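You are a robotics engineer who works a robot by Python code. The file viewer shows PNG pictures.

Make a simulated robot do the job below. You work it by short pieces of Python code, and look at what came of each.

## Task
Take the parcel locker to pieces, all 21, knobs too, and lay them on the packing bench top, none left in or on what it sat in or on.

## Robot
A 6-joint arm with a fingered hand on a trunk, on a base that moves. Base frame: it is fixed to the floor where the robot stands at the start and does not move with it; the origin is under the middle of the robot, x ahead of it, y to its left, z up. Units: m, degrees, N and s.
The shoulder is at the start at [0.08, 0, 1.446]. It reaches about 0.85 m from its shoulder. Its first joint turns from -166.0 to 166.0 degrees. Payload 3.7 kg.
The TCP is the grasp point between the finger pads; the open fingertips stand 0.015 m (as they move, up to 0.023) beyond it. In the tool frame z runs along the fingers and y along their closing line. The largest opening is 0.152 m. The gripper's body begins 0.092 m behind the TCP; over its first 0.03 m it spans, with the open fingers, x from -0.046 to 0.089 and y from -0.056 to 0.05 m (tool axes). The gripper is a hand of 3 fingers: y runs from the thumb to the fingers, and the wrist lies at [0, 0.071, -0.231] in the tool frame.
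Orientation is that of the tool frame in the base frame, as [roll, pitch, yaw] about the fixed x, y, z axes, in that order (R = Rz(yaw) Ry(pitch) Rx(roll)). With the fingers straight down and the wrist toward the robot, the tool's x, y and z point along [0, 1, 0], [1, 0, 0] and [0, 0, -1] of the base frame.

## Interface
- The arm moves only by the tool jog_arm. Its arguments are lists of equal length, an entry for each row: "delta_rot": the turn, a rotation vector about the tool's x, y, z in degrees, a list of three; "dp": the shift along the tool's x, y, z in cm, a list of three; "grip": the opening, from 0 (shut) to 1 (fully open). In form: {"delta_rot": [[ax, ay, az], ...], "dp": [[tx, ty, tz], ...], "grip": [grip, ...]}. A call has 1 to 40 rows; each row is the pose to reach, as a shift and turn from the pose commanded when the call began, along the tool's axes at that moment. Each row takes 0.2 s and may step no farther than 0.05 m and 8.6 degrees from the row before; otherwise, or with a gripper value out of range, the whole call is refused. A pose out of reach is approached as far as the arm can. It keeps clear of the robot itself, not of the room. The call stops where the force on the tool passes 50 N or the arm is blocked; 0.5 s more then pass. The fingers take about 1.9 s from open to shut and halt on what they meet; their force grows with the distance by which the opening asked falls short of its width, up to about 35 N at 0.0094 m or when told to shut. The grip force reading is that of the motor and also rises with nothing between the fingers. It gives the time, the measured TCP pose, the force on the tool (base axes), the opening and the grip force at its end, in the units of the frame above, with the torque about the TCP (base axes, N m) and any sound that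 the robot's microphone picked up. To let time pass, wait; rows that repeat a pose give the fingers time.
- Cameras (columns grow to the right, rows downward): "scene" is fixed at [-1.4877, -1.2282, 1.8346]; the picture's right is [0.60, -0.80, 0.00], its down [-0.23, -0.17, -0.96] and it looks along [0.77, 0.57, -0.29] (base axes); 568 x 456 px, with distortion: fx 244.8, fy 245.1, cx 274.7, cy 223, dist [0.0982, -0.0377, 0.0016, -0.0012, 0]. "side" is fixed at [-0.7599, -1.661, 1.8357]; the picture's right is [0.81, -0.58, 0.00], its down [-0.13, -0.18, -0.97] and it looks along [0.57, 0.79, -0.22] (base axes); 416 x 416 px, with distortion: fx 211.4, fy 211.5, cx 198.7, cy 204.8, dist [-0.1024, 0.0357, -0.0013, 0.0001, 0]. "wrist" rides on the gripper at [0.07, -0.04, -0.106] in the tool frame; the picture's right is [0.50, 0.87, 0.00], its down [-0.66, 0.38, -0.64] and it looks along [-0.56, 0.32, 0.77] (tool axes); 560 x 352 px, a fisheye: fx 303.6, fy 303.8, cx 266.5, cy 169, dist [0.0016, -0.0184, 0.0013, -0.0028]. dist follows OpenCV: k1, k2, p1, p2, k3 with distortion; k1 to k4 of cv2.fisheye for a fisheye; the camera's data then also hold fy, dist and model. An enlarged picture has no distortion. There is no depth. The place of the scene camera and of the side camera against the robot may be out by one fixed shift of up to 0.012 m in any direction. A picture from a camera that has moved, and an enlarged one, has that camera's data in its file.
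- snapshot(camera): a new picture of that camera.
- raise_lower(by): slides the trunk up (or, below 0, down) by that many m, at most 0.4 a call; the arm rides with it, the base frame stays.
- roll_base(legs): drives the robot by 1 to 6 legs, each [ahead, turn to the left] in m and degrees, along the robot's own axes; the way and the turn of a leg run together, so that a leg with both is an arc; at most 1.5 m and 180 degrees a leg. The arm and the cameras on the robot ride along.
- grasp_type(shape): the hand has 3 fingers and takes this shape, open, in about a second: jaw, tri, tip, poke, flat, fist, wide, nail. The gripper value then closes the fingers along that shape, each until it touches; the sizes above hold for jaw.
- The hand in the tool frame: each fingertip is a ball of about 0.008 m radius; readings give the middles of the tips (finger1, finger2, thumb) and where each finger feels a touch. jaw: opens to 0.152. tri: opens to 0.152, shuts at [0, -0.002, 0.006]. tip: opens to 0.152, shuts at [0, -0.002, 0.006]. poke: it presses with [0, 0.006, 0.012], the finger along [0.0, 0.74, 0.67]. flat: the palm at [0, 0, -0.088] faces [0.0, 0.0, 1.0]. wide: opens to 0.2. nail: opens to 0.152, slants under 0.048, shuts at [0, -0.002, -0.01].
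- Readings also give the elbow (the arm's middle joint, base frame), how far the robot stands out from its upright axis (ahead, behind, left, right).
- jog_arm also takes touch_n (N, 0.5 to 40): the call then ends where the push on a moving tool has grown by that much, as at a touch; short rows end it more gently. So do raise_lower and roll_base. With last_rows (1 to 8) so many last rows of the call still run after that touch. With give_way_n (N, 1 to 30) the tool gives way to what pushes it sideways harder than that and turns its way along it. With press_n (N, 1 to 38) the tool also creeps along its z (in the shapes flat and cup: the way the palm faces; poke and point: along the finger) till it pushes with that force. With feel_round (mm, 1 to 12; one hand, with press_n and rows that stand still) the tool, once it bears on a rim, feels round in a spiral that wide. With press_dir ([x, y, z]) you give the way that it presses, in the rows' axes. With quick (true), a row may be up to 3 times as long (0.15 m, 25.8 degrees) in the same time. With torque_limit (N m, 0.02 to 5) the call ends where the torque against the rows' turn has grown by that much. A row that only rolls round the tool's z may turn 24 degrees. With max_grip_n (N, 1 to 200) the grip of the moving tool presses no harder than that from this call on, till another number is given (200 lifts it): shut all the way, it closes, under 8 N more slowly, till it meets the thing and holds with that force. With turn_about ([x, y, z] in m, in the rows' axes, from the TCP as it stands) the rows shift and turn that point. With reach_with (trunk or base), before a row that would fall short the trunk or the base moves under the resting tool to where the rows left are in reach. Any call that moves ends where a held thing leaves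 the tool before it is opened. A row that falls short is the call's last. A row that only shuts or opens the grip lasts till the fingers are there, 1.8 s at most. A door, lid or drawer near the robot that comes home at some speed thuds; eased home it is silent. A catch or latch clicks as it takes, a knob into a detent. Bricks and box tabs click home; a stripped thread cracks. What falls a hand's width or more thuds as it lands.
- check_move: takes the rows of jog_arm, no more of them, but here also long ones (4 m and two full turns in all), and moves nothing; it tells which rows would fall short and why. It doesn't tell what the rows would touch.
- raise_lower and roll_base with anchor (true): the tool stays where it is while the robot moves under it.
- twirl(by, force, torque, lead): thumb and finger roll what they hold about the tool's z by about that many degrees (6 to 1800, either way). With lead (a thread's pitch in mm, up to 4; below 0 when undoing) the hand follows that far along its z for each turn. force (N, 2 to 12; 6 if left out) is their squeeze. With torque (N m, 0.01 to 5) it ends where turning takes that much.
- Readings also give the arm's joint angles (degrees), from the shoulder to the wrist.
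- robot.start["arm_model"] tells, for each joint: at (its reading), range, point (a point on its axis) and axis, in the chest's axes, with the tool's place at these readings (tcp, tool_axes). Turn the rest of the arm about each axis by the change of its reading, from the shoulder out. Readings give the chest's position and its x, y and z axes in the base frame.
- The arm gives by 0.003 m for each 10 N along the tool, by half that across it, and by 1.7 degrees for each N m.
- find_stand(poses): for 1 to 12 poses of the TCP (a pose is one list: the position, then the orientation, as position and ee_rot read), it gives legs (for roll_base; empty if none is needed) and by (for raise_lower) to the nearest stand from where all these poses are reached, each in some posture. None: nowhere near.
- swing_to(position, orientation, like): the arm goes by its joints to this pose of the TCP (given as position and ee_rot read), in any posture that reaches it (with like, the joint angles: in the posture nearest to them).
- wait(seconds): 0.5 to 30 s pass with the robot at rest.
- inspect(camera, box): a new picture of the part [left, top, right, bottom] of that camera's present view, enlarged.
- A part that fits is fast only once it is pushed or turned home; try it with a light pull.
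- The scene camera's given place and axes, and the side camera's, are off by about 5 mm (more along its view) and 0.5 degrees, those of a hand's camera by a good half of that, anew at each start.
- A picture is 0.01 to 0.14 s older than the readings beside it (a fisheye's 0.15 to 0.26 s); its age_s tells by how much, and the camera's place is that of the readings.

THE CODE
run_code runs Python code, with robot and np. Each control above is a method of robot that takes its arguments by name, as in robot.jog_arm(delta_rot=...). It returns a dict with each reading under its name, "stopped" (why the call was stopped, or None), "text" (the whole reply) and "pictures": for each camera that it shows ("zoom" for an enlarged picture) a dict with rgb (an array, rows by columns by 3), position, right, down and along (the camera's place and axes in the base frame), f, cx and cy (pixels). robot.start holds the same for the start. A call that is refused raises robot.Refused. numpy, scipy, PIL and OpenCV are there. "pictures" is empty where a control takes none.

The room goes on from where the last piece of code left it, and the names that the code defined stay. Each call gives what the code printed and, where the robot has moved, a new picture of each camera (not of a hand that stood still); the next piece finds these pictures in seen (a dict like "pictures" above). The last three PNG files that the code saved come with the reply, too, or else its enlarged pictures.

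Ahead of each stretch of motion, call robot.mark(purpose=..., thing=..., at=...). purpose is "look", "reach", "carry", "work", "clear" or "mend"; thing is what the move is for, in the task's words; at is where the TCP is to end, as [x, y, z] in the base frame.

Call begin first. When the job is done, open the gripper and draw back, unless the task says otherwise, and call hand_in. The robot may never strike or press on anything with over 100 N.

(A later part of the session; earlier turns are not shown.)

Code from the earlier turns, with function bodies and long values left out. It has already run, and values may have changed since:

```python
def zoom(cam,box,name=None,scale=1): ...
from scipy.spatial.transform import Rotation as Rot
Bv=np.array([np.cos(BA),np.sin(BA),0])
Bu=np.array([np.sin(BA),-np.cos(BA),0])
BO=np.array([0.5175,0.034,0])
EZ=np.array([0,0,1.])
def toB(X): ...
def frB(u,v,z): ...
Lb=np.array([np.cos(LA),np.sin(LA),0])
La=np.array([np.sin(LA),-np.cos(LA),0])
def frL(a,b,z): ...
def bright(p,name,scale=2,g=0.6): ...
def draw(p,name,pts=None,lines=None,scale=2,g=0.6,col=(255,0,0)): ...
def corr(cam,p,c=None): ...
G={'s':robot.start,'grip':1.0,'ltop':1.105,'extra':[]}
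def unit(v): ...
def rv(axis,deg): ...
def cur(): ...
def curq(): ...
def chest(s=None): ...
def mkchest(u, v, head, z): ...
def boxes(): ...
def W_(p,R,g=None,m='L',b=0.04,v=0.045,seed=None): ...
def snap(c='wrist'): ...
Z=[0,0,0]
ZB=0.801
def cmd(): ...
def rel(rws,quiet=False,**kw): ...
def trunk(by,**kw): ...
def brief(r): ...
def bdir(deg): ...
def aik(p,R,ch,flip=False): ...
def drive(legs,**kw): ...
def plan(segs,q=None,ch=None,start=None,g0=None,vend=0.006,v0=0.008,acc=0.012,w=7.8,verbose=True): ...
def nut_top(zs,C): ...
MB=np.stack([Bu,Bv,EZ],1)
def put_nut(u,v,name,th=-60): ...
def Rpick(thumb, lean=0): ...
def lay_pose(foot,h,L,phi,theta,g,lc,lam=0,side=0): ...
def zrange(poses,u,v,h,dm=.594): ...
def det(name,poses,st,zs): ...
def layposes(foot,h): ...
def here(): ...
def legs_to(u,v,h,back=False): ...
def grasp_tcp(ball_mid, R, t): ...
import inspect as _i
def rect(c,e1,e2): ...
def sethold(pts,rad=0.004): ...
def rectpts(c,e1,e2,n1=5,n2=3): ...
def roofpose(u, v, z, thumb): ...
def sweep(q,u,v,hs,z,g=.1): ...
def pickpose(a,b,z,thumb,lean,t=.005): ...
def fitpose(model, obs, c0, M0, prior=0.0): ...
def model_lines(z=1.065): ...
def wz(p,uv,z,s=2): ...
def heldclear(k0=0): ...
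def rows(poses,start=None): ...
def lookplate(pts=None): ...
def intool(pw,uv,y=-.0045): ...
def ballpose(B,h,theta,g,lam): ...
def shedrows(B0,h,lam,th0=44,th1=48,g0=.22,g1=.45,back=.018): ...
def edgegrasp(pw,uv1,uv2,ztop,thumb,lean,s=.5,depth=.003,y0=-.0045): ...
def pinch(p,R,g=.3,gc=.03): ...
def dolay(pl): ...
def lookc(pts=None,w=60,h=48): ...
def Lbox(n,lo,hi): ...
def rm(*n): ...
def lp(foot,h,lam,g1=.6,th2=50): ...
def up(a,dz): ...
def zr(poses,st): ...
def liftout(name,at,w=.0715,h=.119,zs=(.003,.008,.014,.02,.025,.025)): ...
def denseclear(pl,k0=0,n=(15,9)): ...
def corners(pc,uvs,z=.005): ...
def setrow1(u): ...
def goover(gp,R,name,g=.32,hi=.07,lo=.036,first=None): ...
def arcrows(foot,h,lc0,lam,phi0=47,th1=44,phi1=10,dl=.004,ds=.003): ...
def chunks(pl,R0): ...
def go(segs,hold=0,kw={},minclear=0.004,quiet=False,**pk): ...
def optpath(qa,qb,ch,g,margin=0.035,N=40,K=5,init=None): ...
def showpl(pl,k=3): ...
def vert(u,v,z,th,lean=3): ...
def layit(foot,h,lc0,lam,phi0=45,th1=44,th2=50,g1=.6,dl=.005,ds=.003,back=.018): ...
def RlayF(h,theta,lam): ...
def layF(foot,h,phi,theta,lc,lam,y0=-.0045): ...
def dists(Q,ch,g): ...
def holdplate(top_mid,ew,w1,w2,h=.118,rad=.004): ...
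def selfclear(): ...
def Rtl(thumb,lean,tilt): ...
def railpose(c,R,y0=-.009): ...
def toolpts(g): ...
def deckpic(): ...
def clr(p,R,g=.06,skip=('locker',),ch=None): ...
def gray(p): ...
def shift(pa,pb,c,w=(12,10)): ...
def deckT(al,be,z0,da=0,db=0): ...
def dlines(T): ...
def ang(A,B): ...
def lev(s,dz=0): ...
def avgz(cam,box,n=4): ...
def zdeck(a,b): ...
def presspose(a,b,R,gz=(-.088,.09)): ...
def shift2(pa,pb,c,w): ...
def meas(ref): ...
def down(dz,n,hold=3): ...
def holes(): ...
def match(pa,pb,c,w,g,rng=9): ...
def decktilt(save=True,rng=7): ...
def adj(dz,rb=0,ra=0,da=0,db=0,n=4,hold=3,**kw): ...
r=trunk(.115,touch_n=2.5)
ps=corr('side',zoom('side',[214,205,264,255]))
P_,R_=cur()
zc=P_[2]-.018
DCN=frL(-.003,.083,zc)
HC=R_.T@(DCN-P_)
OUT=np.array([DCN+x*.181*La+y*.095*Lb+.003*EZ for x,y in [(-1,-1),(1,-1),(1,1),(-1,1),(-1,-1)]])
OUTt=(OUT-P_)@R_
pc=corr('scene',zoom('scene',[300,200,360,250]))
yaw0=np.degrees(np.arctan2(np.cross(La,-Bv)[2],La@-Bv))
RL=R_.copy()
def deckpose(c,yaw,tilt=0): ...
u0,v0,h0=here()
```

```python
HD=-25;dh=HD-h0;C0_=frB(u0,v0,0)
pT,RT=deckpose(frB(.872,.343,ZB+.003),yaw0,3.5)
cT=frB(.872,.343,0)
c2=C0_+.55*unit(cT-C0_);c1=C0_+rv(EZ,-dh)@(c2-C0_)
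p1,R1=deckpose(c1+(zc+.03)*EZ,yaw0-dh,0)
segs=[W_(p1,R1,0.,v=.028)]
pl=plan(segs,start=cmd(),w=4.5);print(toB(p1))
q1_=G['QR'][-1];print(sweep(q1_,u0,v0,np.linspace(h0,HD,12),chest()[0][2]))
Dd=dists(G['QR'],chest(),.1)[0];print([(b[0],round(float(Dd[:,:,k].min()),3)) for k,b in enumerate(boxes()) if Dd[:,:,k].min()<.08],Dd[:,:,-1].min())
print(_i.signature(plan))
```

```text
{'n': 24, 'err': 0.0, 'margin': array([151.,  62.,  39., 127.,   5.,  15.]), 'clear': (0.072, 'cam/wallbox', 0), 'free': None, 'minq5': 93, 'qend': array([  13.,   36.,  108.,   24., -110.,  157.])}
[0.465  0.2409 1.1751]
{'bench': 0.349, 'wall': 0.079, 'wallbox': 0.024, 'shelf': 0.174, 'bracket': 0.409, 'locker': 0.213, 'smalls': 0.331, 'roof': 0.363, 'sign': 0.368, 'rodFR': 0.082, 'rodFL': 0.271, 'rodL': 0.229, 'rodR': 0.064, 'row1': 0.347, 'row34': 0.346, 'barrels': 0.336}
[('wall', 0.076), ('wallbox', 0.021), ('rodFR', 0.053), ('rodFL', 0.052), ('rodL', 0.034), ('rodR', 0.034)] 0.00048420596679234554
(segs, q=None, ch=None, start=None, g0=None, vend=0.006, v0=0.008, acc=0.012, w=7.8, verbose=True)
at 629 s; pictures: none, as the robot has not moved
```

```python
def minpair(Q,ch):
    Dd=dists(Q,ch,.1)[0];n=len(G['held'][0])
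    return [(b[0],round(float(Dd[:,:,k].min()),3)) for k,b in enumerate(boxes()) if Dd[:,:,k].min()<.06],'self',round(float(Dd[:,:-n,-1].min()),3),'held-arm',round(float(Dd[:,-n:,-1].min()),3)
for rad_,dz_,dyaw in [(.55,0,0),(.57,0,0),(.59,0,25),(.61,0,45),(.6,-.005,61)]:
    c2=C0_+rad_*unit(cT-C0_);c1=C0_+rv(EZ,-dh)@(c2-C0_)
    p1,R1=deckpose(c1+(zc+dz_)*EZ,yaw0-dh+dyaw,0)
    pl=plan([W_(p1,R1,0.,v=.028)],start=cmd(),w=4.5,verbose=False)
    print(rad_,dz_,dyaw,G['info']['qend'],minpair(G['QR'],chest()),'sweep',{k:v for k,v in sweep(G['QR'][-1],u0,v0,np.linspace(h0,HD,12),chest()[0][2]).items() if v<.06})
```

```text
0.55 0 0 [  13.   33.  107.   23. -106.  155.] ([('wallbox', 0.021), ('rodFR', 0.051), ('rodFL', 0.051), ('rodL', 0.033), ('rodR', 0.033)], 'self', 0.154, 'held-arm', 0.023) sweep {'wallbox': 0.024, 'rodFR': 0.052, 'rodR': 0.034}
0.57 0 0 [  12.   35.  101.   23. -103.  154.] ([('wall', 0.06), ('wallbox', 0.005), ('rodFR', 0.051), ('rodFL', 0.051), ('rodL', 0.033), ('rodR', 0.033)], 'self', 0.158, 'held-arm', 0.036) sweep {'wall': 0.059, 'wallbox': 0.004, 'rodFR': 0.052, 'rodR': 0.034}
0.59 0 25 [  14.   42.   88.   36. -107.  133.] ([('wallbox', 0.014), ('rodFR', 0.051), ('rodFL', 0.051), ('rodL', 0.033), ('rodR', 0.033)], 'self', 0.168, 'held-arm', 0.083) sweep {'wall': 0.057, 'wallbox': 0.002, 'rodFR': 0.052, 'rodR': 0.034}
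0.61 0 45 [  15.   49.   73.   42. -111.  114.] ([('wallbox', 0.041), ('rodFR', 0.051), ('rodFL', 0.052), ('rodL', 0.033), ('rodR', 0.033)], 'self', 0.178, 'held-arm', 0.131) sweep {'wallbox': 0.017, 'rodFR': 0.051, 'rodR': 0.034}
0.6 -0.005 61 [  15.   50.   68.   44. -115.  101.] ([('wallbox', 0.05), ('rodFR', 0.046), ('rodFL', 0.052), ('rodL', 0.032), ('rodR', 0.03)], 'self', 0.18, 'held-arm', 0.143) sweep {'wallbox': 0.047, 'rodFR': 0.046, 'rodR': 0.035}
at 629 s; pictures: none, as the robot has not moved
```

```python
z0=chest()[0][2];ch2=mkchest(u0,v0,HD,z0)
pH,RH=deckpose(frB(.85,.29,zc+.02),yaw0,2)
best=[]
for rad_ in (.55,.58,.6):
  for brg in (24,15,8):
    for yw in (0,-15,-30):
      c1=C0_+rad_*bdir(brg);p1,R1=deckpose(c1+zc*EZ,yw,0)
      try:
        plan([W_(p1,R1,0.,v=.028)],start=cmd(),w=4.5,verbose=False)
      except Exception as e: continue
      Q1=G['QR'];m1=dists(Q1,chest(),.1)[0];mg=G['info']['margin'].min()
      sw=sweep(Q1[-1],u0,v0,np.linspace(h0,HD,10),z0)
      best.append((round(min(sw['wallbox'],m1[:,:,2].min()),3),rad_,brg,yw,mg,round(float(m1[:,:,-1].min()),3),Q1[-1].round(0)))
for b_ in sorted(best,key=lambda x:-x[0])[:14]: print(b_)
print(aik(pH,RH,ch2))
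```

```text
(np.float64(0.054), 0.55, 24, 0, np.float64(0.0), 0.081, array([  -9.,   38.,   95.,   42., -115.,  128.]))
(np.float64(0.054), 0.55, 15, -15, np.float64(1.0), 0.071, array([   2.,   37.,   97.,   41., -114.,  131.]))
(np.float64(0.053), 0.55, 8, -15, np.float64(0.0), 0.089, array([  10.,   39.,   95.,   44., -115.,  125.]))
(np.float64(0.052), 0.55, 15, 0, np.float64(0.0), 0.105, array([   2.,   40.,   92.,   46., -115.,  120.]))
(np.float64(0.052), 0.55, 8, 0, np.float64(0.0), 0.12, array([  10.,   42.,   89.,   48., -115.,  114.]))
(0.049, 0.58, 15, 0, np.float64(0.0), 0.116, array([   1.,   44.,   82.,   44., -115.,  116.]))
(0.046, 0.58, 8, 0, np.float64(0.0), 0.129, array([  10.,   46.,   79.,   46., -115.,  110.]))
(0.044, 0.6, 8, 0, np.float64(0.0), 0.136, array([   9.,   49.,   72.,   44., -115.,  107.]))
(0.043, 0.55, 8, -30, np.float64(3.0), 0.058, array([   9.,   36.,  100.,   38., -112.,  136.]))
(0.042, 0.55, 24, -15, np.float64(4.0), 0.052, array([ -10.,   36.,  100.,   36., -111.,  139.]))
(0.038, 0.58, 8, -15, np.float64(1.0), 0.103, array([   9.,   43.,   85.,   42., -114.,  122.]))
(0.037, 0.58, 24, 0, np.float64(3.0), 0.1, array([  -9.,   43.,   86.,   41., -112.,  124.]))
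(0.036, 0.55, 15, -30, np.float64(5.0), 0.041, array([   1.,   35.,  102.,   33., -110.,  143.]))
(0.036, 0.6, 15, 0, np.float64(2.0), 0.127, array([   1.,   47.,   75.,   43., -113.,  114.]))
(array([ 11.7592,  55.2323,  62.6883,  21.9019, -83.6492, 147.1026]), np.float64(0.5528739842362345))
at 629 s; pictures: none, as the robot has not moved
```

```python
robot.mark(purpose='carry',thing='deck of the parcel locker',at=[float(x) for x in pT])
p1,R1=deckpose(C0_+.58*bdir(18)+zc*EZ,-9,0)
r=go([W_(p1,R1,0.,v=.025)],w=4,quiet=True,hold=0);brief(r);print(G['info'])
sw=sweep(curq(),u0,v0,np.linspace(h0,HD,10),chest()[0][2]);print(sw)
if not r['stopped'] and sw['wallbox']>.025 and sw['rodR']>.025 and r['width']>.02:
    r=drive([[0,float(dh)]]);brief(r)
P_,R_=cur();ps=corr('side',zoom('side',[225,200,295,270]));draw(ps,'s.png',lines=[P_+OUTt@R_.T])
```

```text
None 631.2 L [0.1044 0.0089 1.148 ] F [-0.7992 -0.1059 -4.4   ] M [-0.0067 -0.0534 -0.01  ] w 0.023 35.2 []
{'n': 9, 'err': 0.0, 'margin': array([153.,  62.,  42., 124.,   4.,  46.]), 'clear': (0.074, 'cam/wallbox', 0), 'free': None, 'minq5': 93, 'qend': array([  -2.,   42.,   87.,   40., -111.,  126.])}
{'bench': 0.323, 'wall': 0.087, 'wallbox': 0.032, 'shelf': 0.173, 'bracket': 0.317, 'locker': 0.184, 'smalls': 0.301, 'roof': 0.342, 'sign': 0.357, 'rodFR': 0.052, 'rodFL': 0.091, 'rodL': 0.082, 'rodR': 0.035, 'row1': 0.319, 'row34': 0.317, 'barrels': 0.307}
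{'stopped': None, 'time': 633.9, 'position': [0.5622, -0.6399, 1.1482], 'force': [-0.1, -0.1, -4.1], 'moment': [-0.02, 0.01, -0.01], 'width': 0.0231, 'finger_force': 34.9, 'joint angles': [-2.5, 42.0, 0.0, 87.6, 40.1, -111.7, 126.5]} L [ 0.4386 -0.0203  1.1482] B [0.6502 0.2519 1.1482] chest z 1.4693
   touch : [[0.0047, -0.0018, 0.0046], [-0.0043, -0.0016, 0.005], [-0.0005, -0.0147, 0.005]]
   stops so far : 1
base [ 0.4846 -0.3049] -24.851548037533263
None 633.9 L [ 0.4386 -0.0203  1.1482] F [ 0.1221 -0.0714 -4.1   ] M [-0.0046 -0.0219 -0.01  ] w 0.0231 34.9 []
at 634 s; pictures: scene, wrist, side, s.png
```

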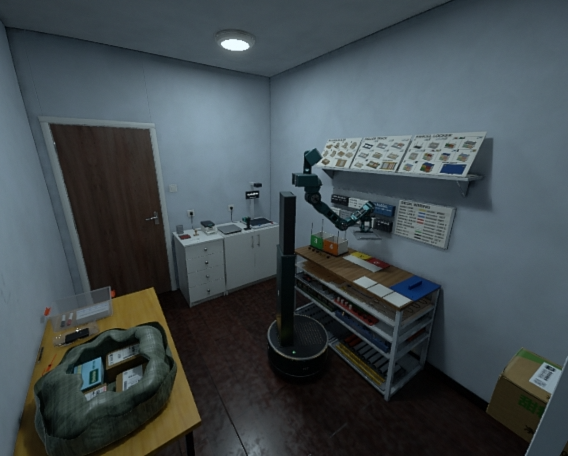

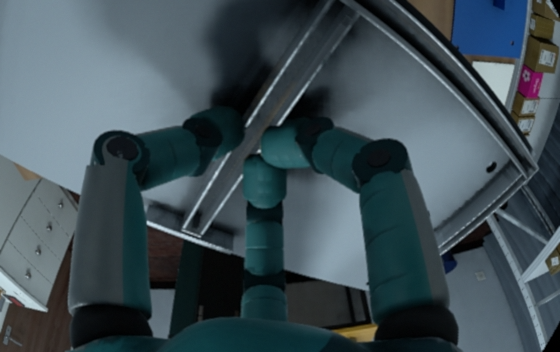

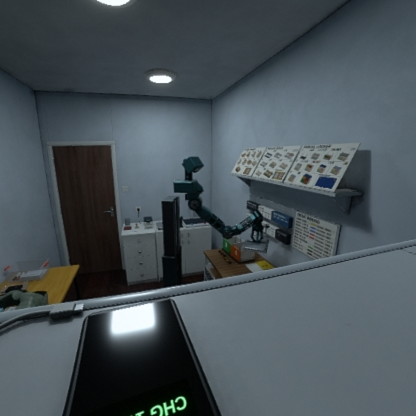

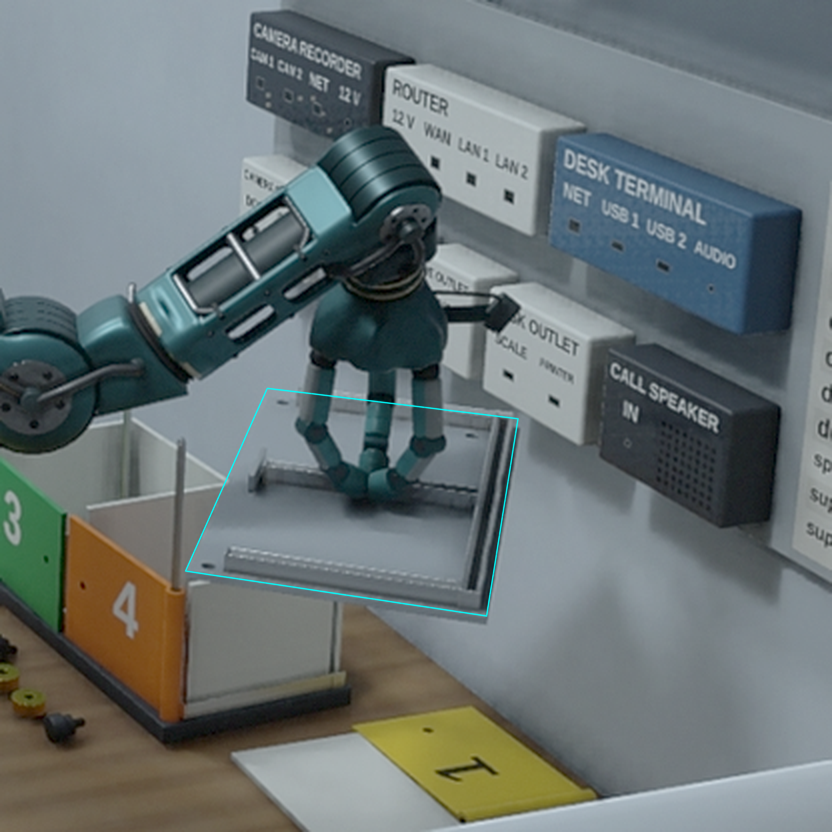

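```python
pH,RH=deckpose(frB(.86,.30,zc+.025),yaw0,2)
pl=plan([W_(pH,RH,0.,v=.025)],start=cmd(),w=4);print(minpair(G['QR'],chest()))
Dd=dists(G['QR'],chest(),.1)[0]
if Dd.min()>.02:
    r=go([W_(pH,RH,0.,v=.025)],w=4,quiet=True);brief(r)
    if not r['stopped'] and r['width']>.02:
        q_=curq();u1,v1,h1=here();print([(round(z,2),round(float(dists(q_[None],mkchest(u1,v1,h1,z),.1)[0].min()),3)) for z in (1.4,1.3,1.2,1.16)])
        r=trunk(-.30);brief(r)
P_,R_=cur();pc=corr('scene',zoom('scene',[360,245,450,320]));draw(pc,'b.png',lines=[P_+OUTt@R_.T,pT+OUTt@RT.T])
pw=corr('wrist',snap('wrist'));draw(pw,'w.png',lines=[P_+OUTt@R_.T])
```

```text
{'n': 25, 'err': 0.0, 'margin': array([152.,  65.,  54., 124.,   3.,  26.]), 'clear': (0.119, 'cam/wallbox', 6), 'free': None, 'minq5': 81, 'qend': array([ 12.,  59.,  56.,  22., -81., 146.])}
([('wall', 0.044), ('wallbox', -0.003)], 'self', 0.172, 'held-arm', 0.092)
at 634 s; pictures: b.png, w.png
```

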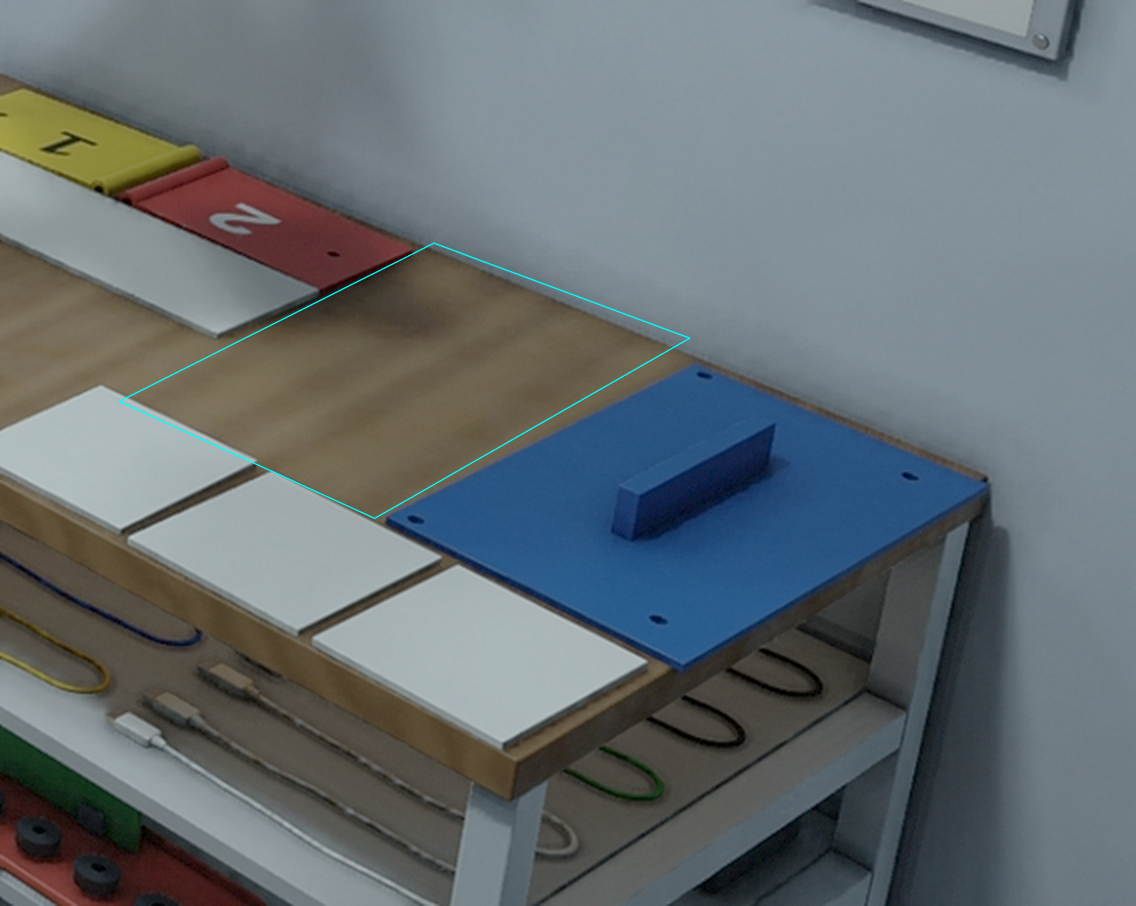

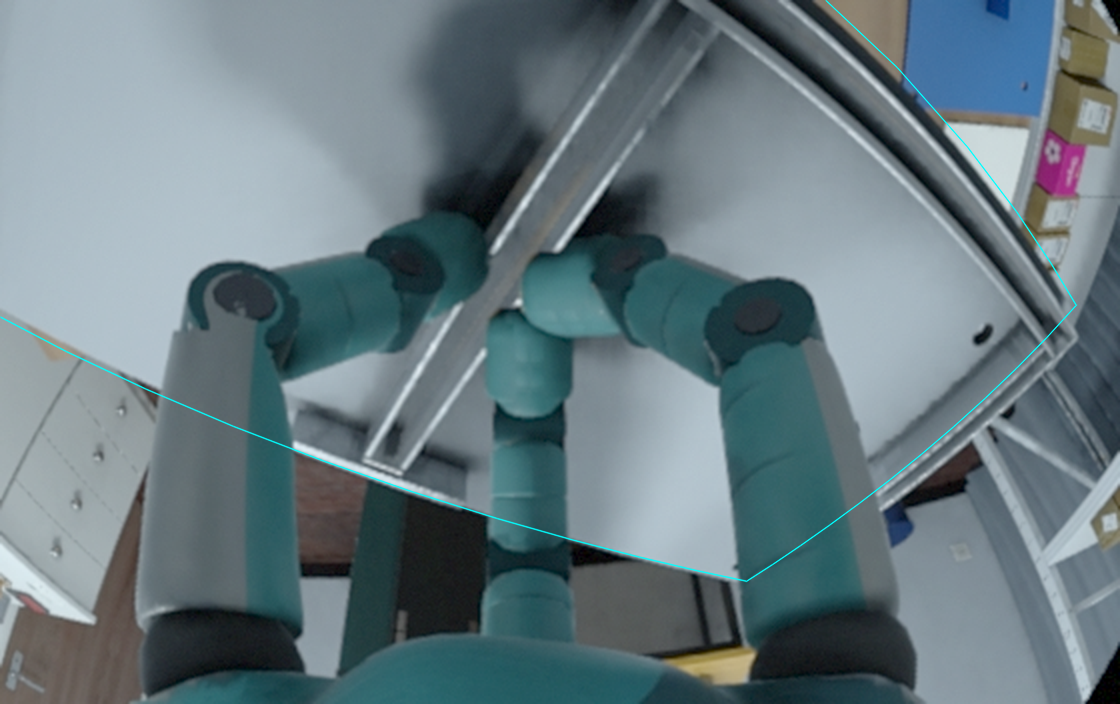

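```python
P_,R_=cmd();yw1=np.degrees(Rot.from_matrix(R_@RL.T).as_rotvec()[2]);print(yw1)
pm,Rm=deckpose(frB(.77,.235,zc+.01),(yw1+yaw0)/2,0)
pH,RH=deckpose(frB(.865,.28,zc+.055),yaw0,2)
segs=[W_(pm,Rm,0.,v=.025,b=.1),W_(pH,RH,0.,v=.025)]
pl=plan(segs,start=cmd(),w=4);print(minpair(G['QR'],chest()))
Dd=dists(G['QR'],chest(),.1)[0]
if Dd.min()>.02:
    r=go(segs,w=4,quiet=True);brief(r)
    if not r['stopped'] and r['width']>.02:
        q_=curq();u1,v1,h1=here();cz=[(round(z,2),round(float(dists(q_[None],mkchest(u1,v1,h1,z),.1)[0].min()),3)) for z in (1.4,1.3,1.2,1.125)];print(cz)
        if min(c[1] for c in cz)>.015: r=trunk(-.345);brief(r)
P_,R_=cur();pc=corr('scene',zoom('scene',[360,245,450,320]));draw(pc,'b.png',lines=[P_+OUTt@R_.T])
pw=corr('wrist',snap('wrist'));draw(pw,'w.png',lines=[P_+OUTt@R_.T])
```

```text
-42.60147163687906
{'n': 25, 'err': 0.0, 'margin': array([150.,  66.,  59., 124.,   3.,  25.]), 'clear': (0.125, 'cam/wallbox', 0), 'free': None, 'minq5': 88, 'qend': array([ 14.,  58.,  64.,  23., -88., 147.])}
([('wallbox', 0.031)], 'self', 0.172, 'held-arm', 0.084)
None 639.4 L [ 0.6572 -0.021   1.1995] F [ 0.8914  0.5435 -3.2   ] M [-0.0484 -0.0127 -0.02  ] w 0.0225 34.9 []
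[(1.4, 0.039), (1.3, 0.069), (1.2, 0.069), (1.12, 0.017)]
{'stopped': None, 'time': 644.4, 'position': [0.5059, -0.8515, 0.8544], 'force': [0.5, -0.9, -3.8], 'moment': [0.01, 0.03, -0.02], 'width': 0.0223, 'finger_force': 34.9, 'joint angles': [14.0, 57.8, 0.0, 63.9, 23.1, -87.7, 146.9]} L [ 0.6575 -0.0212  0.8544] B [0.8684 0.2704 0.8544] chest z 1.1293
   touch : [[0.0037, -0.0006, 0.0049], [-0.0041, -0.0006, 0.005], [0.0007, -0.0145, 0.0057]]
   stops so far : 1
None 644.4 L [ 0.6575 -0.0212  0.8544] F [ 0.744   0.7117 -3.8   ] M [-0.0316  0.0021 -0.02  ] w 0.0223 34.9 []
at 644 s; pictures: scene, wrist, side, b.png, w.png
```

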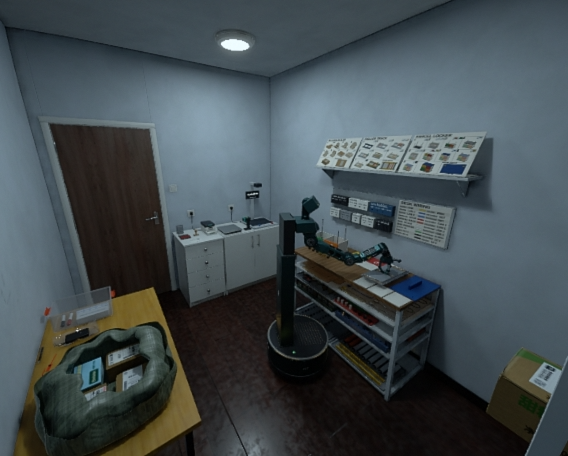

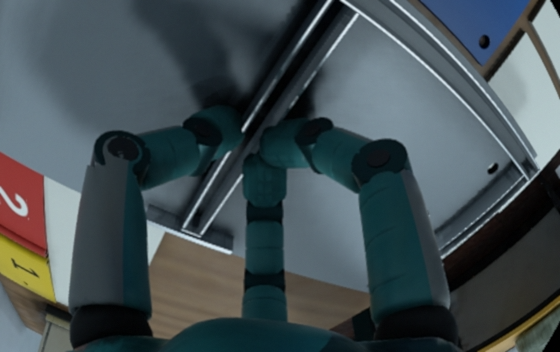

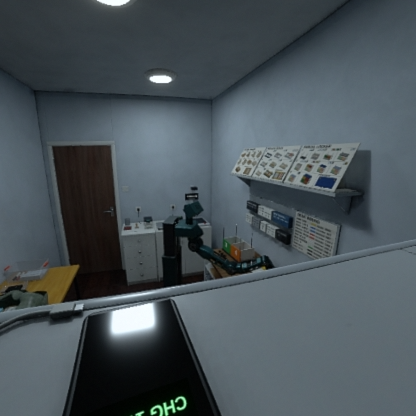

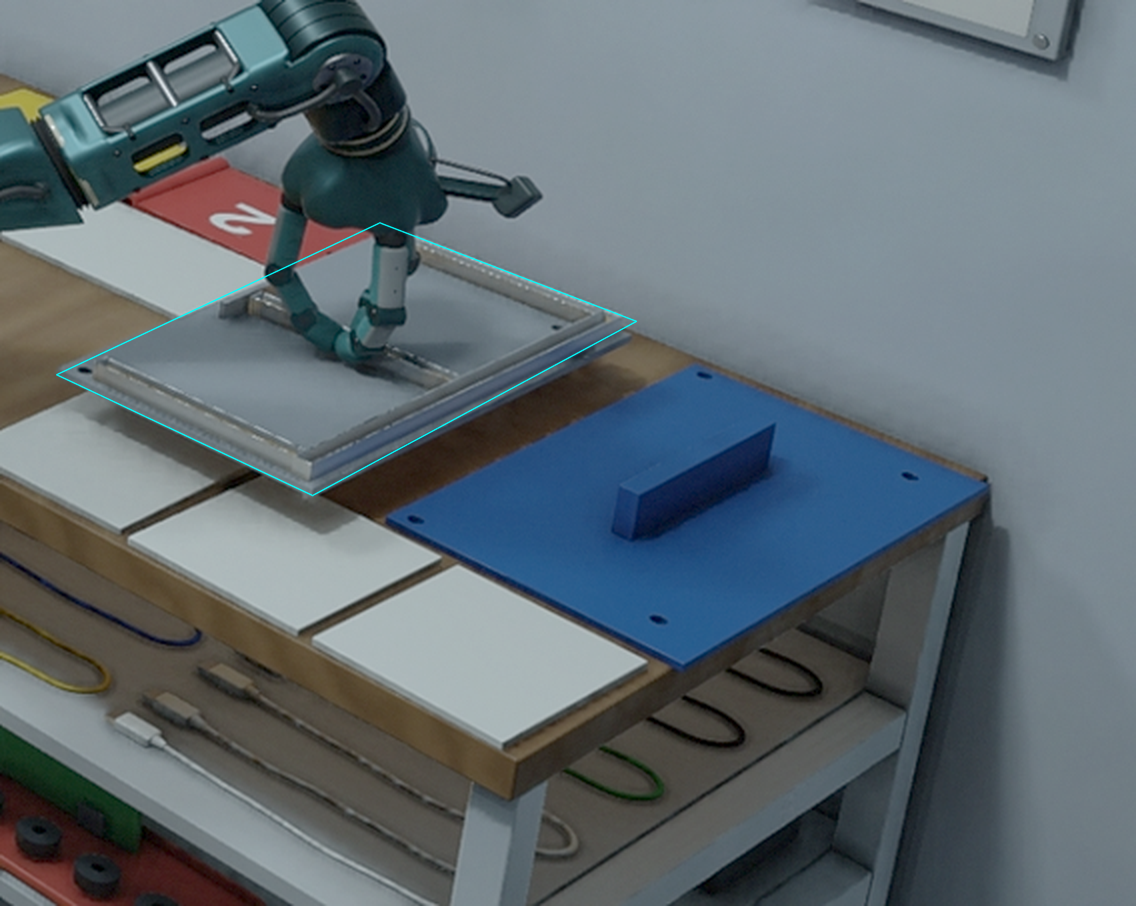

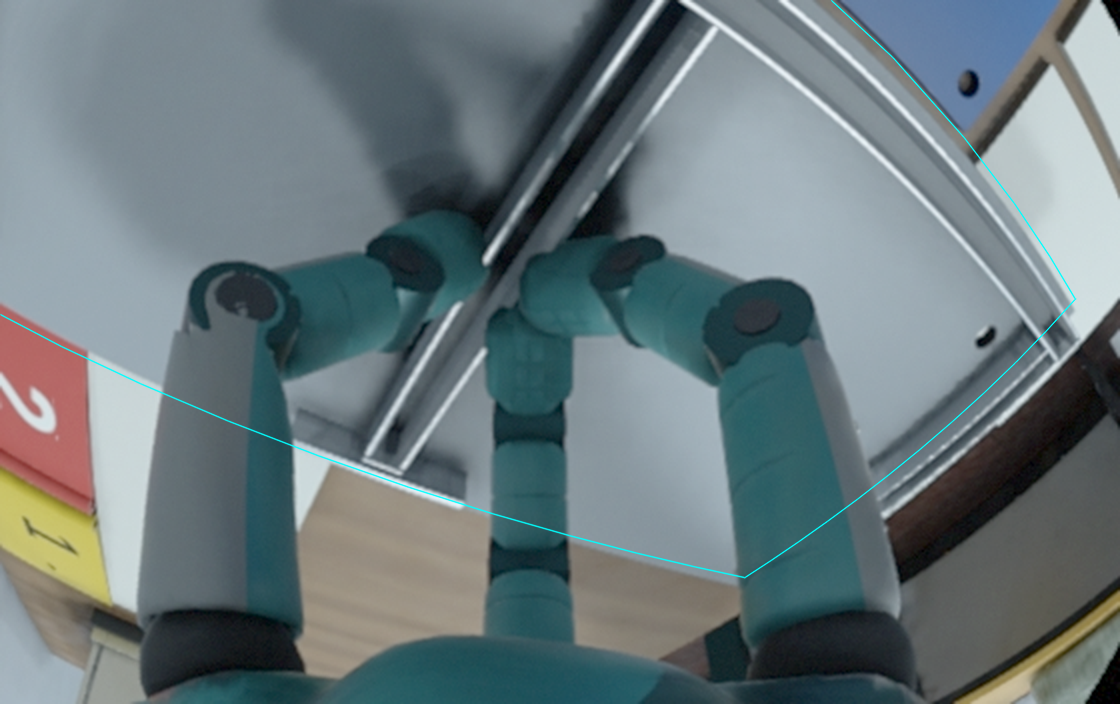

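```python
corners(pc,[(318,291),(412,253),(218,335)]);corners(pc,[(388,520),(695,364)]);corners(pc,[(101,386),(254,459),(272,472),(440,557)])
pz=corr('scene',zoom('scene',[362,262,414,290]));draw(pz,'b.png',lines=[P_+OUTt@R_.T],scale=2.5)
print([toB(x).round(4) for x in (P_+OUTt@R_.T)[:4]])
for zz in (.036,.040):
    corners(pc,[(60,374),(311,490),(631,333)],z=zz)
print(here(),chest()[0][2])
for tl in (3.5,4.5):
    p,R=deckpose(frB(.873,.343,ZB+.003),yaw0,tl);print(tl,aik(p,R,chest()))
```

```text
[0.7682 0.3965] [0.7705 0.5081] [0.7692 0.2793] 
[0.9775 0.1593] [0.9769 0.5159] 
[0.7698 0.151 ] [0.8859 0.1539] [0.9022 0.1495] [1.0199 0.1476] 
[array([0.7697, 0.4606, 0.8436]), array([0.7711, 0.0988, 0.8317]), array([0.9611, 0.0994, 0.8356]), array([0.9596, 0.4612, 0.8476])]
[0.7783 0.0927] [0.9584 0.1017] [0.9572 0.4622] 
[0.7828 0.0864] [0.9622 0.0954] [0.961  0.4544] 
(np.float64(0.485372126480886), np.float64(-0.3036589167933357), np.float64(-24.773486583135757)) 1.1293
3.5 (array([ 10.7135,  71.4965,  25.3342,  23.9292, -62.2961, 139.1221]), np.float64(0.6038881663803245))
4.5 (array([ 10.7184,  68.7029,  31.3581,  23.4924, -64.3394, 140.1226]), np.float64(0.5998198324874024))
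at 644 s; pictures: b.png
```

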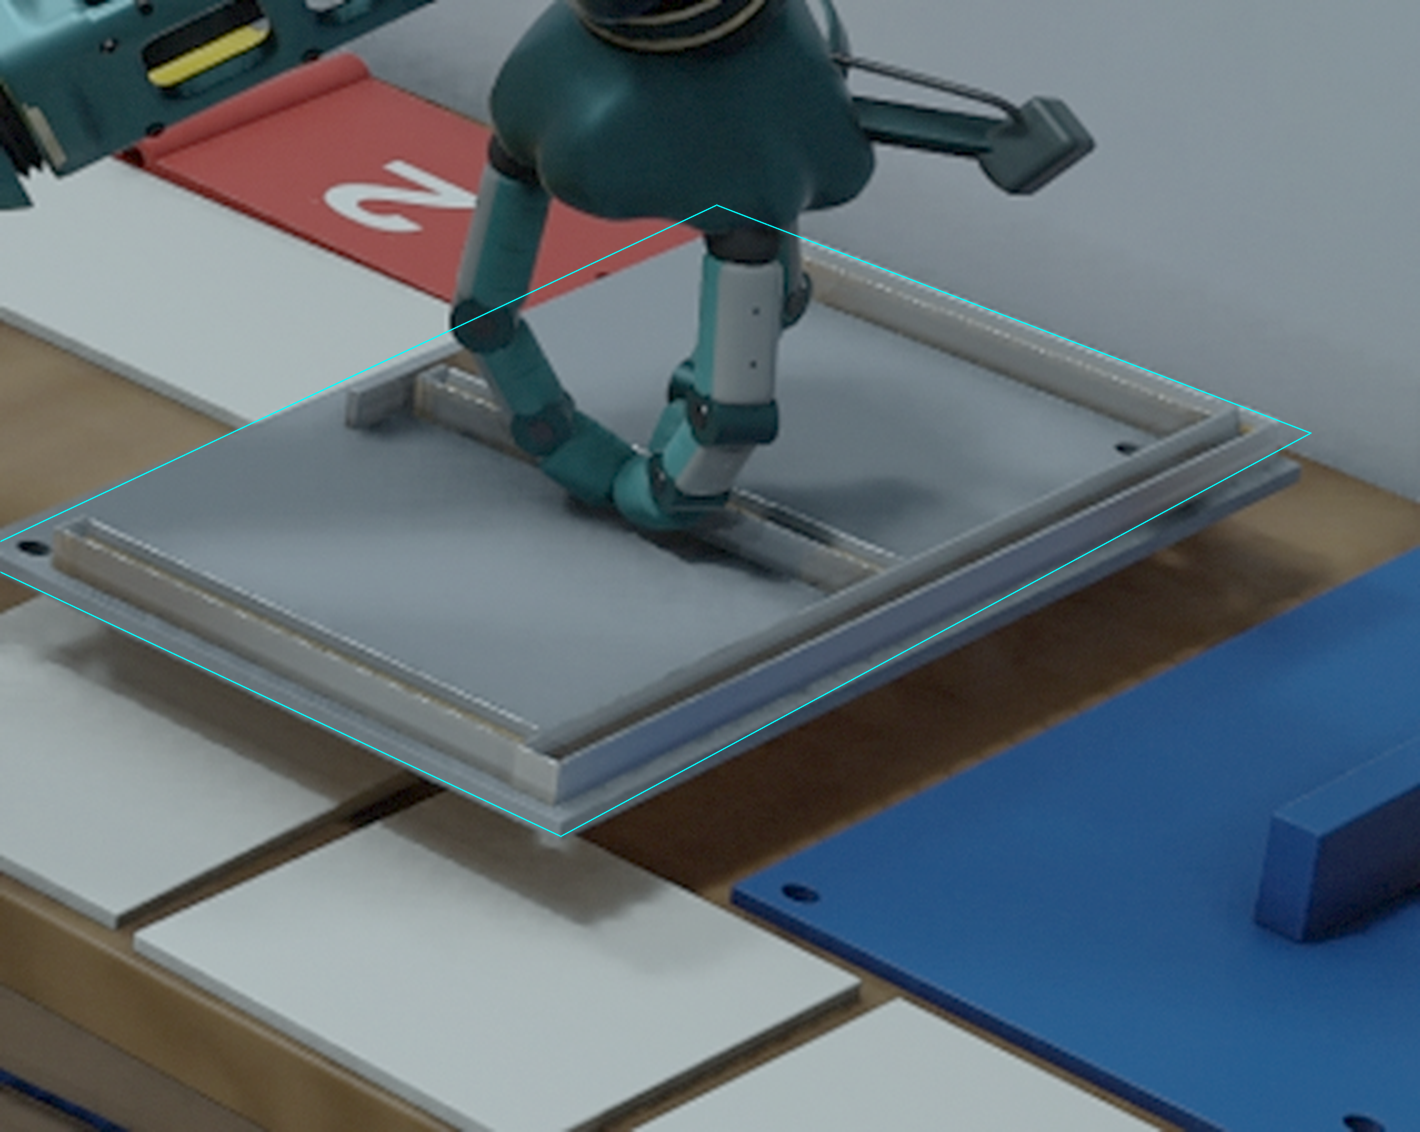

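```python
pH,RH=deckpose(frB(.8735,.3435,.8355),yaw0,3.5);print(aik(pH,RH,chest()))
r=go([W_(pH,RH,0.,v=.018)],w=4,quiet=True,hold=1);brief(r)
P_,R_=cur();pz=corr('scene',zoom('scene',[364,258,424,292]));draw(pz,'b.png',lines=[P_+OUTt@R_.T],scale=2.5)
print([toB(x).round(4) for x in (P_+OUTt@R_.T)[:4]])
pw=corr('wrist',snap('wrist'));draw(pw,'w.png',lines=[P_+OUTt@R_.T,[frB(.769,.279,.806),frB(.77,.51,.806)],[frB(.977,.5,.806),frB(.9775,.159,.806),frB(1.16,.159,.806)],[frB(.9022,.1495,.806),frB(1.02,.1476,.806)]])
```

```text
(array([ 10.7247,  72.6866,  29.473 ,  22.9353, -67.1906, 141.4535]), np.float64(0.6012685642488353))
None 646.7 L [0.6713 0.0403 0.8526] F [ 0.509   0.0299 -3.8   ] M [-0.0504 -0.0442 -0.01  ] w 0.0223 34.9 []
[array([0.7793, 0.5238, 0.8435]), array([0.7785, 0.1622, 0.8264]), array([0.9684, 0.1615, 0.8324]), array([0.9692, 0.5231, 0.8495])]
at 647 s; pictures: scene, wrist, side, b.png, w.png
```

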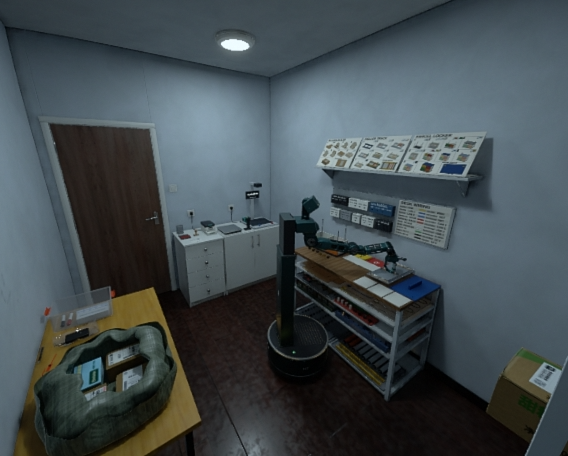

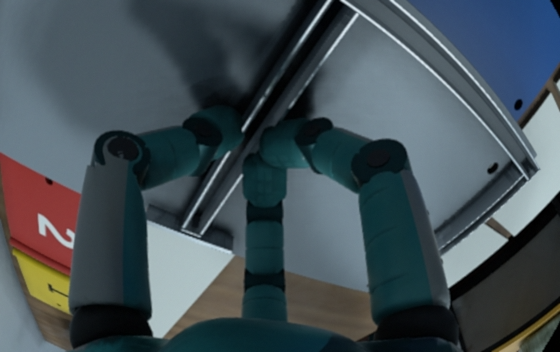

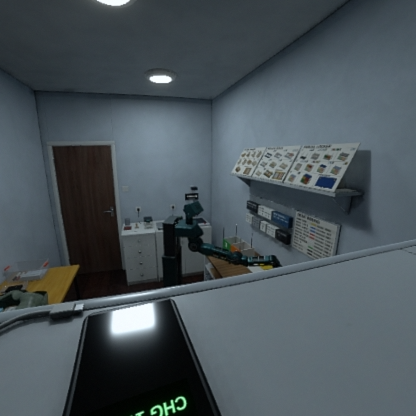

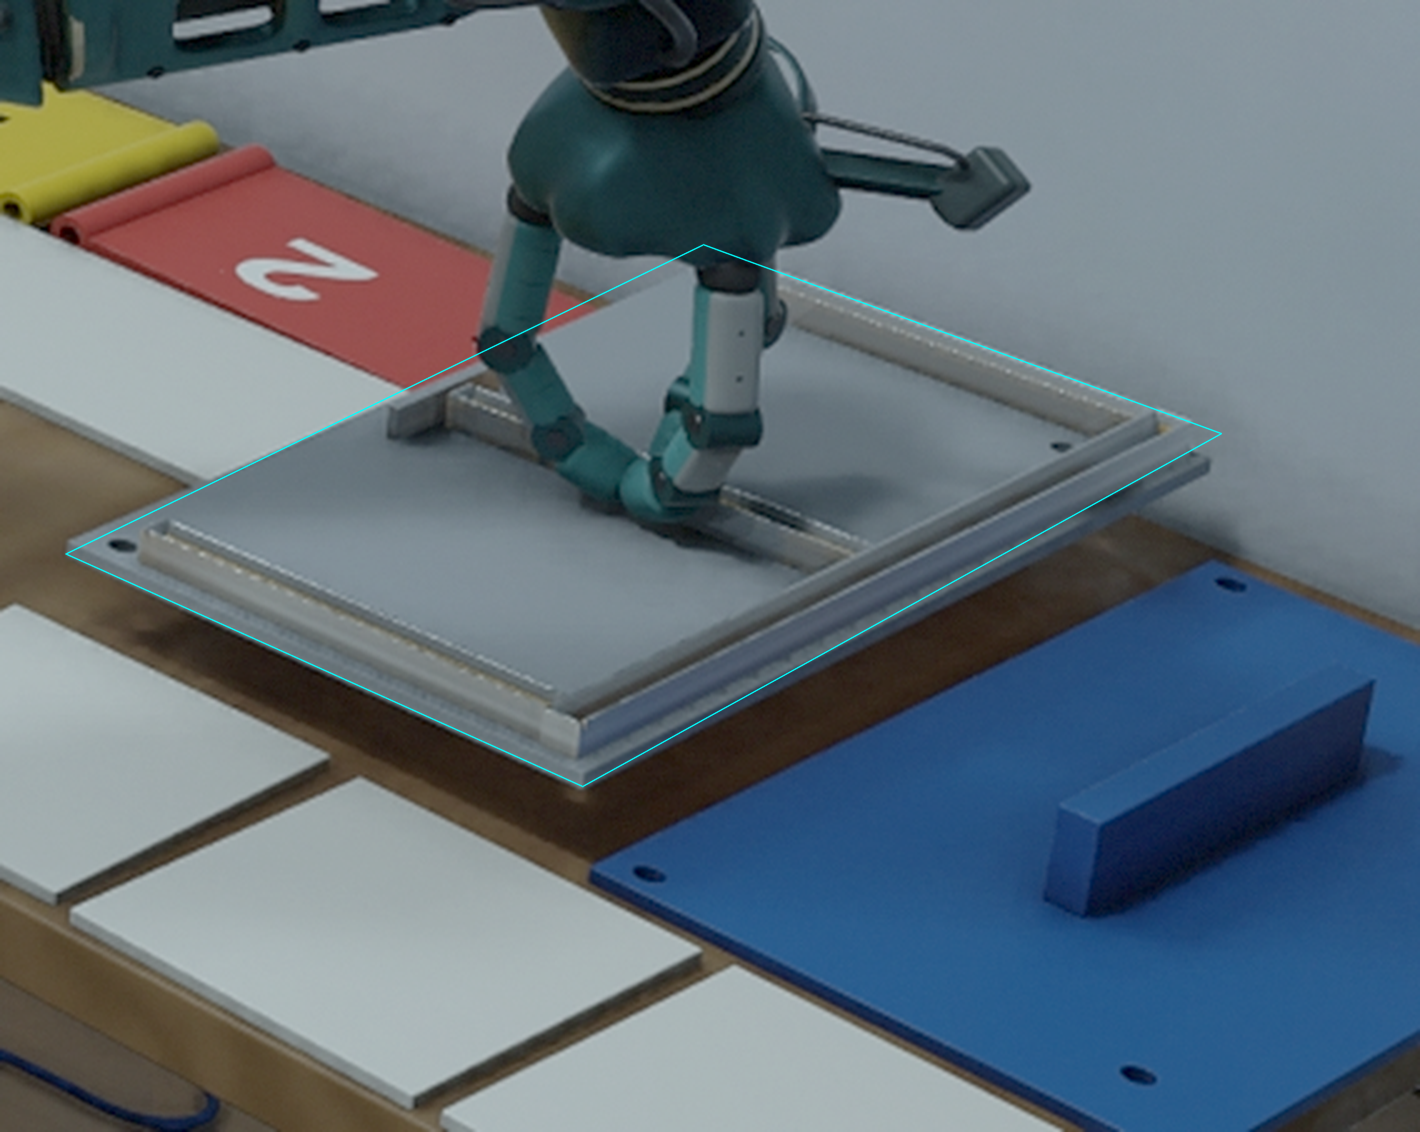

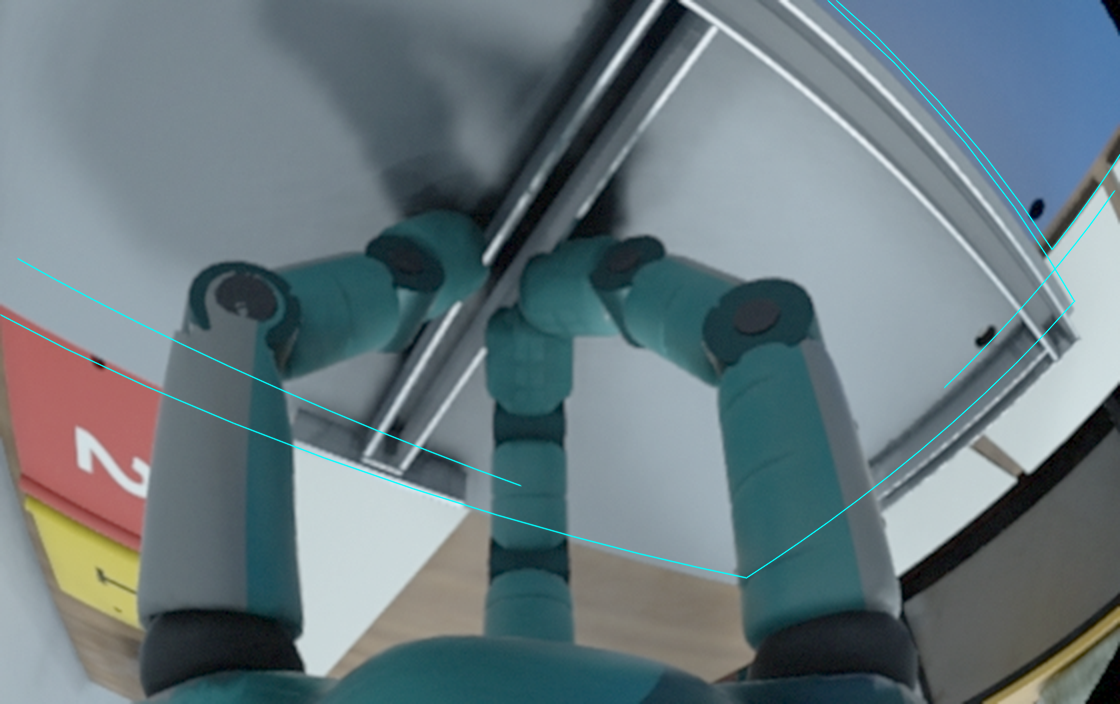

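```python
r=trunk(-.036,touch_n=5);brief(r)
P_,R_=cur();pz=corr('scene',zoom('scene',[364,258,424,292]));bright(pz,'b.png',scale=2.5)
```

```text
{'stopped': 'the force on the tool changed by as much as was asked; the commanded pose is now the measured one', 'time': 649.8, 'position': [0.5619, -0.8785, 0.8194], 'force': [0.3, -0.7, -1.1], 'moment': [0.09, 0.05, 0.02], 'width': 0.0224, 'finger_force': 35.3, 'joint angles': [10.8, 72.5, 0.0, 30.7, 22.8, -68.5, 142.2]} L [0.6695 0.0398 0.8194] B [0.8749 0.3323 0.8194] chest z 1.0915
   touch : [[0.0032, -0.001, 0.0033], [-0.0034, -0.0009, 0.0048], [-0.0005, -0.0162, 0.0051]]
   stops so far : 1
the force on the tool changed by as much as was asked; the commanded pose is now the measured one 649.8 L [0.6695 0.0398 0.8194] F [ 0.6012  0.4675 -1.1   ] M [-0.0712  0.0744  0.02  ] w 0.0224 35.3 []
at 650 s; pictures: scene, wrist, side, b.png
```

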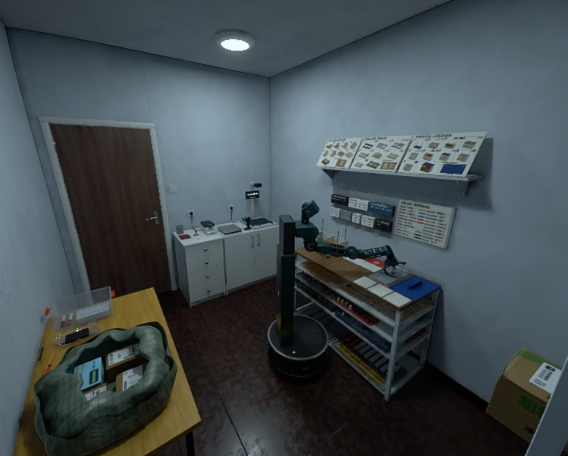

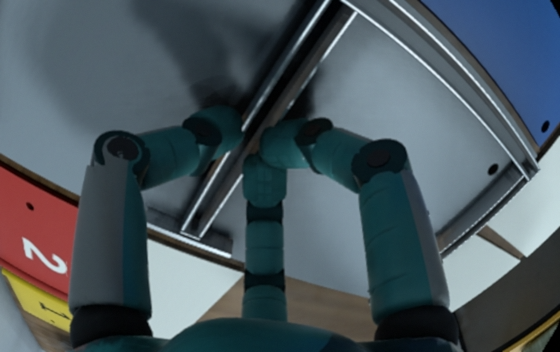

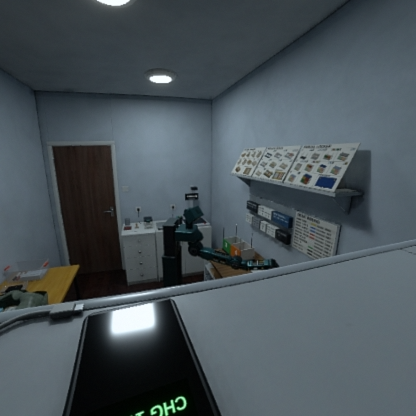

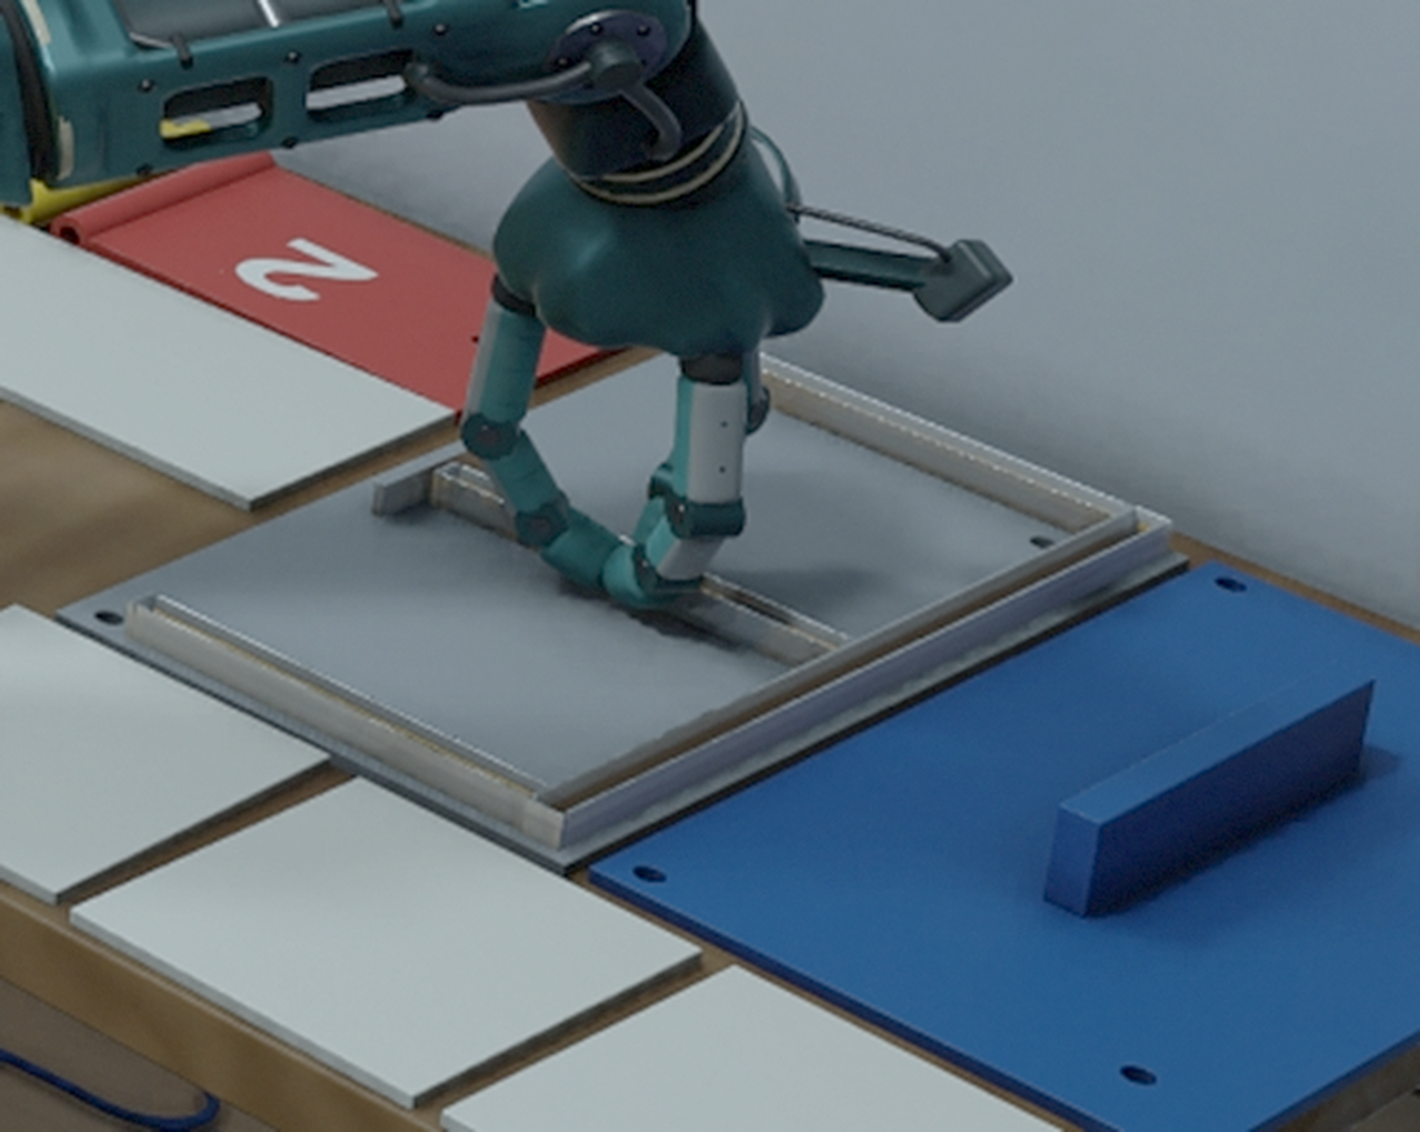

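```python
P_,R_=cur();G['held']=None
robot.mark(purpose='clear',thing='deck of the parcel locker',at=[float(x) for x in P_+.03*EZ])
r=rel([((0,0,0),Z,.2),((0,0,-.002),Z,.25),((0,0,-.015),Z,.27),((0,0,-.035),Z,.3)],quiet=True);brief(r)
G['extra'].append(('deck',BO,MB,[.778,.16,ZB],[.969,.525,ZB+.019]))
pz=corr('scene',zoom('scene',[364,258,424,292]));bright(pz,'b.png',scale=2)
```

```text
None 651.9 L [0.6679 0.0393 0.8554] F [-0.1474  0.1681  0.1   ] M [-0.003   0.0509 -0.01  ] w 0.0468 0.2 []
at 652 s; pictures: scene, wrist, side, b.png
```

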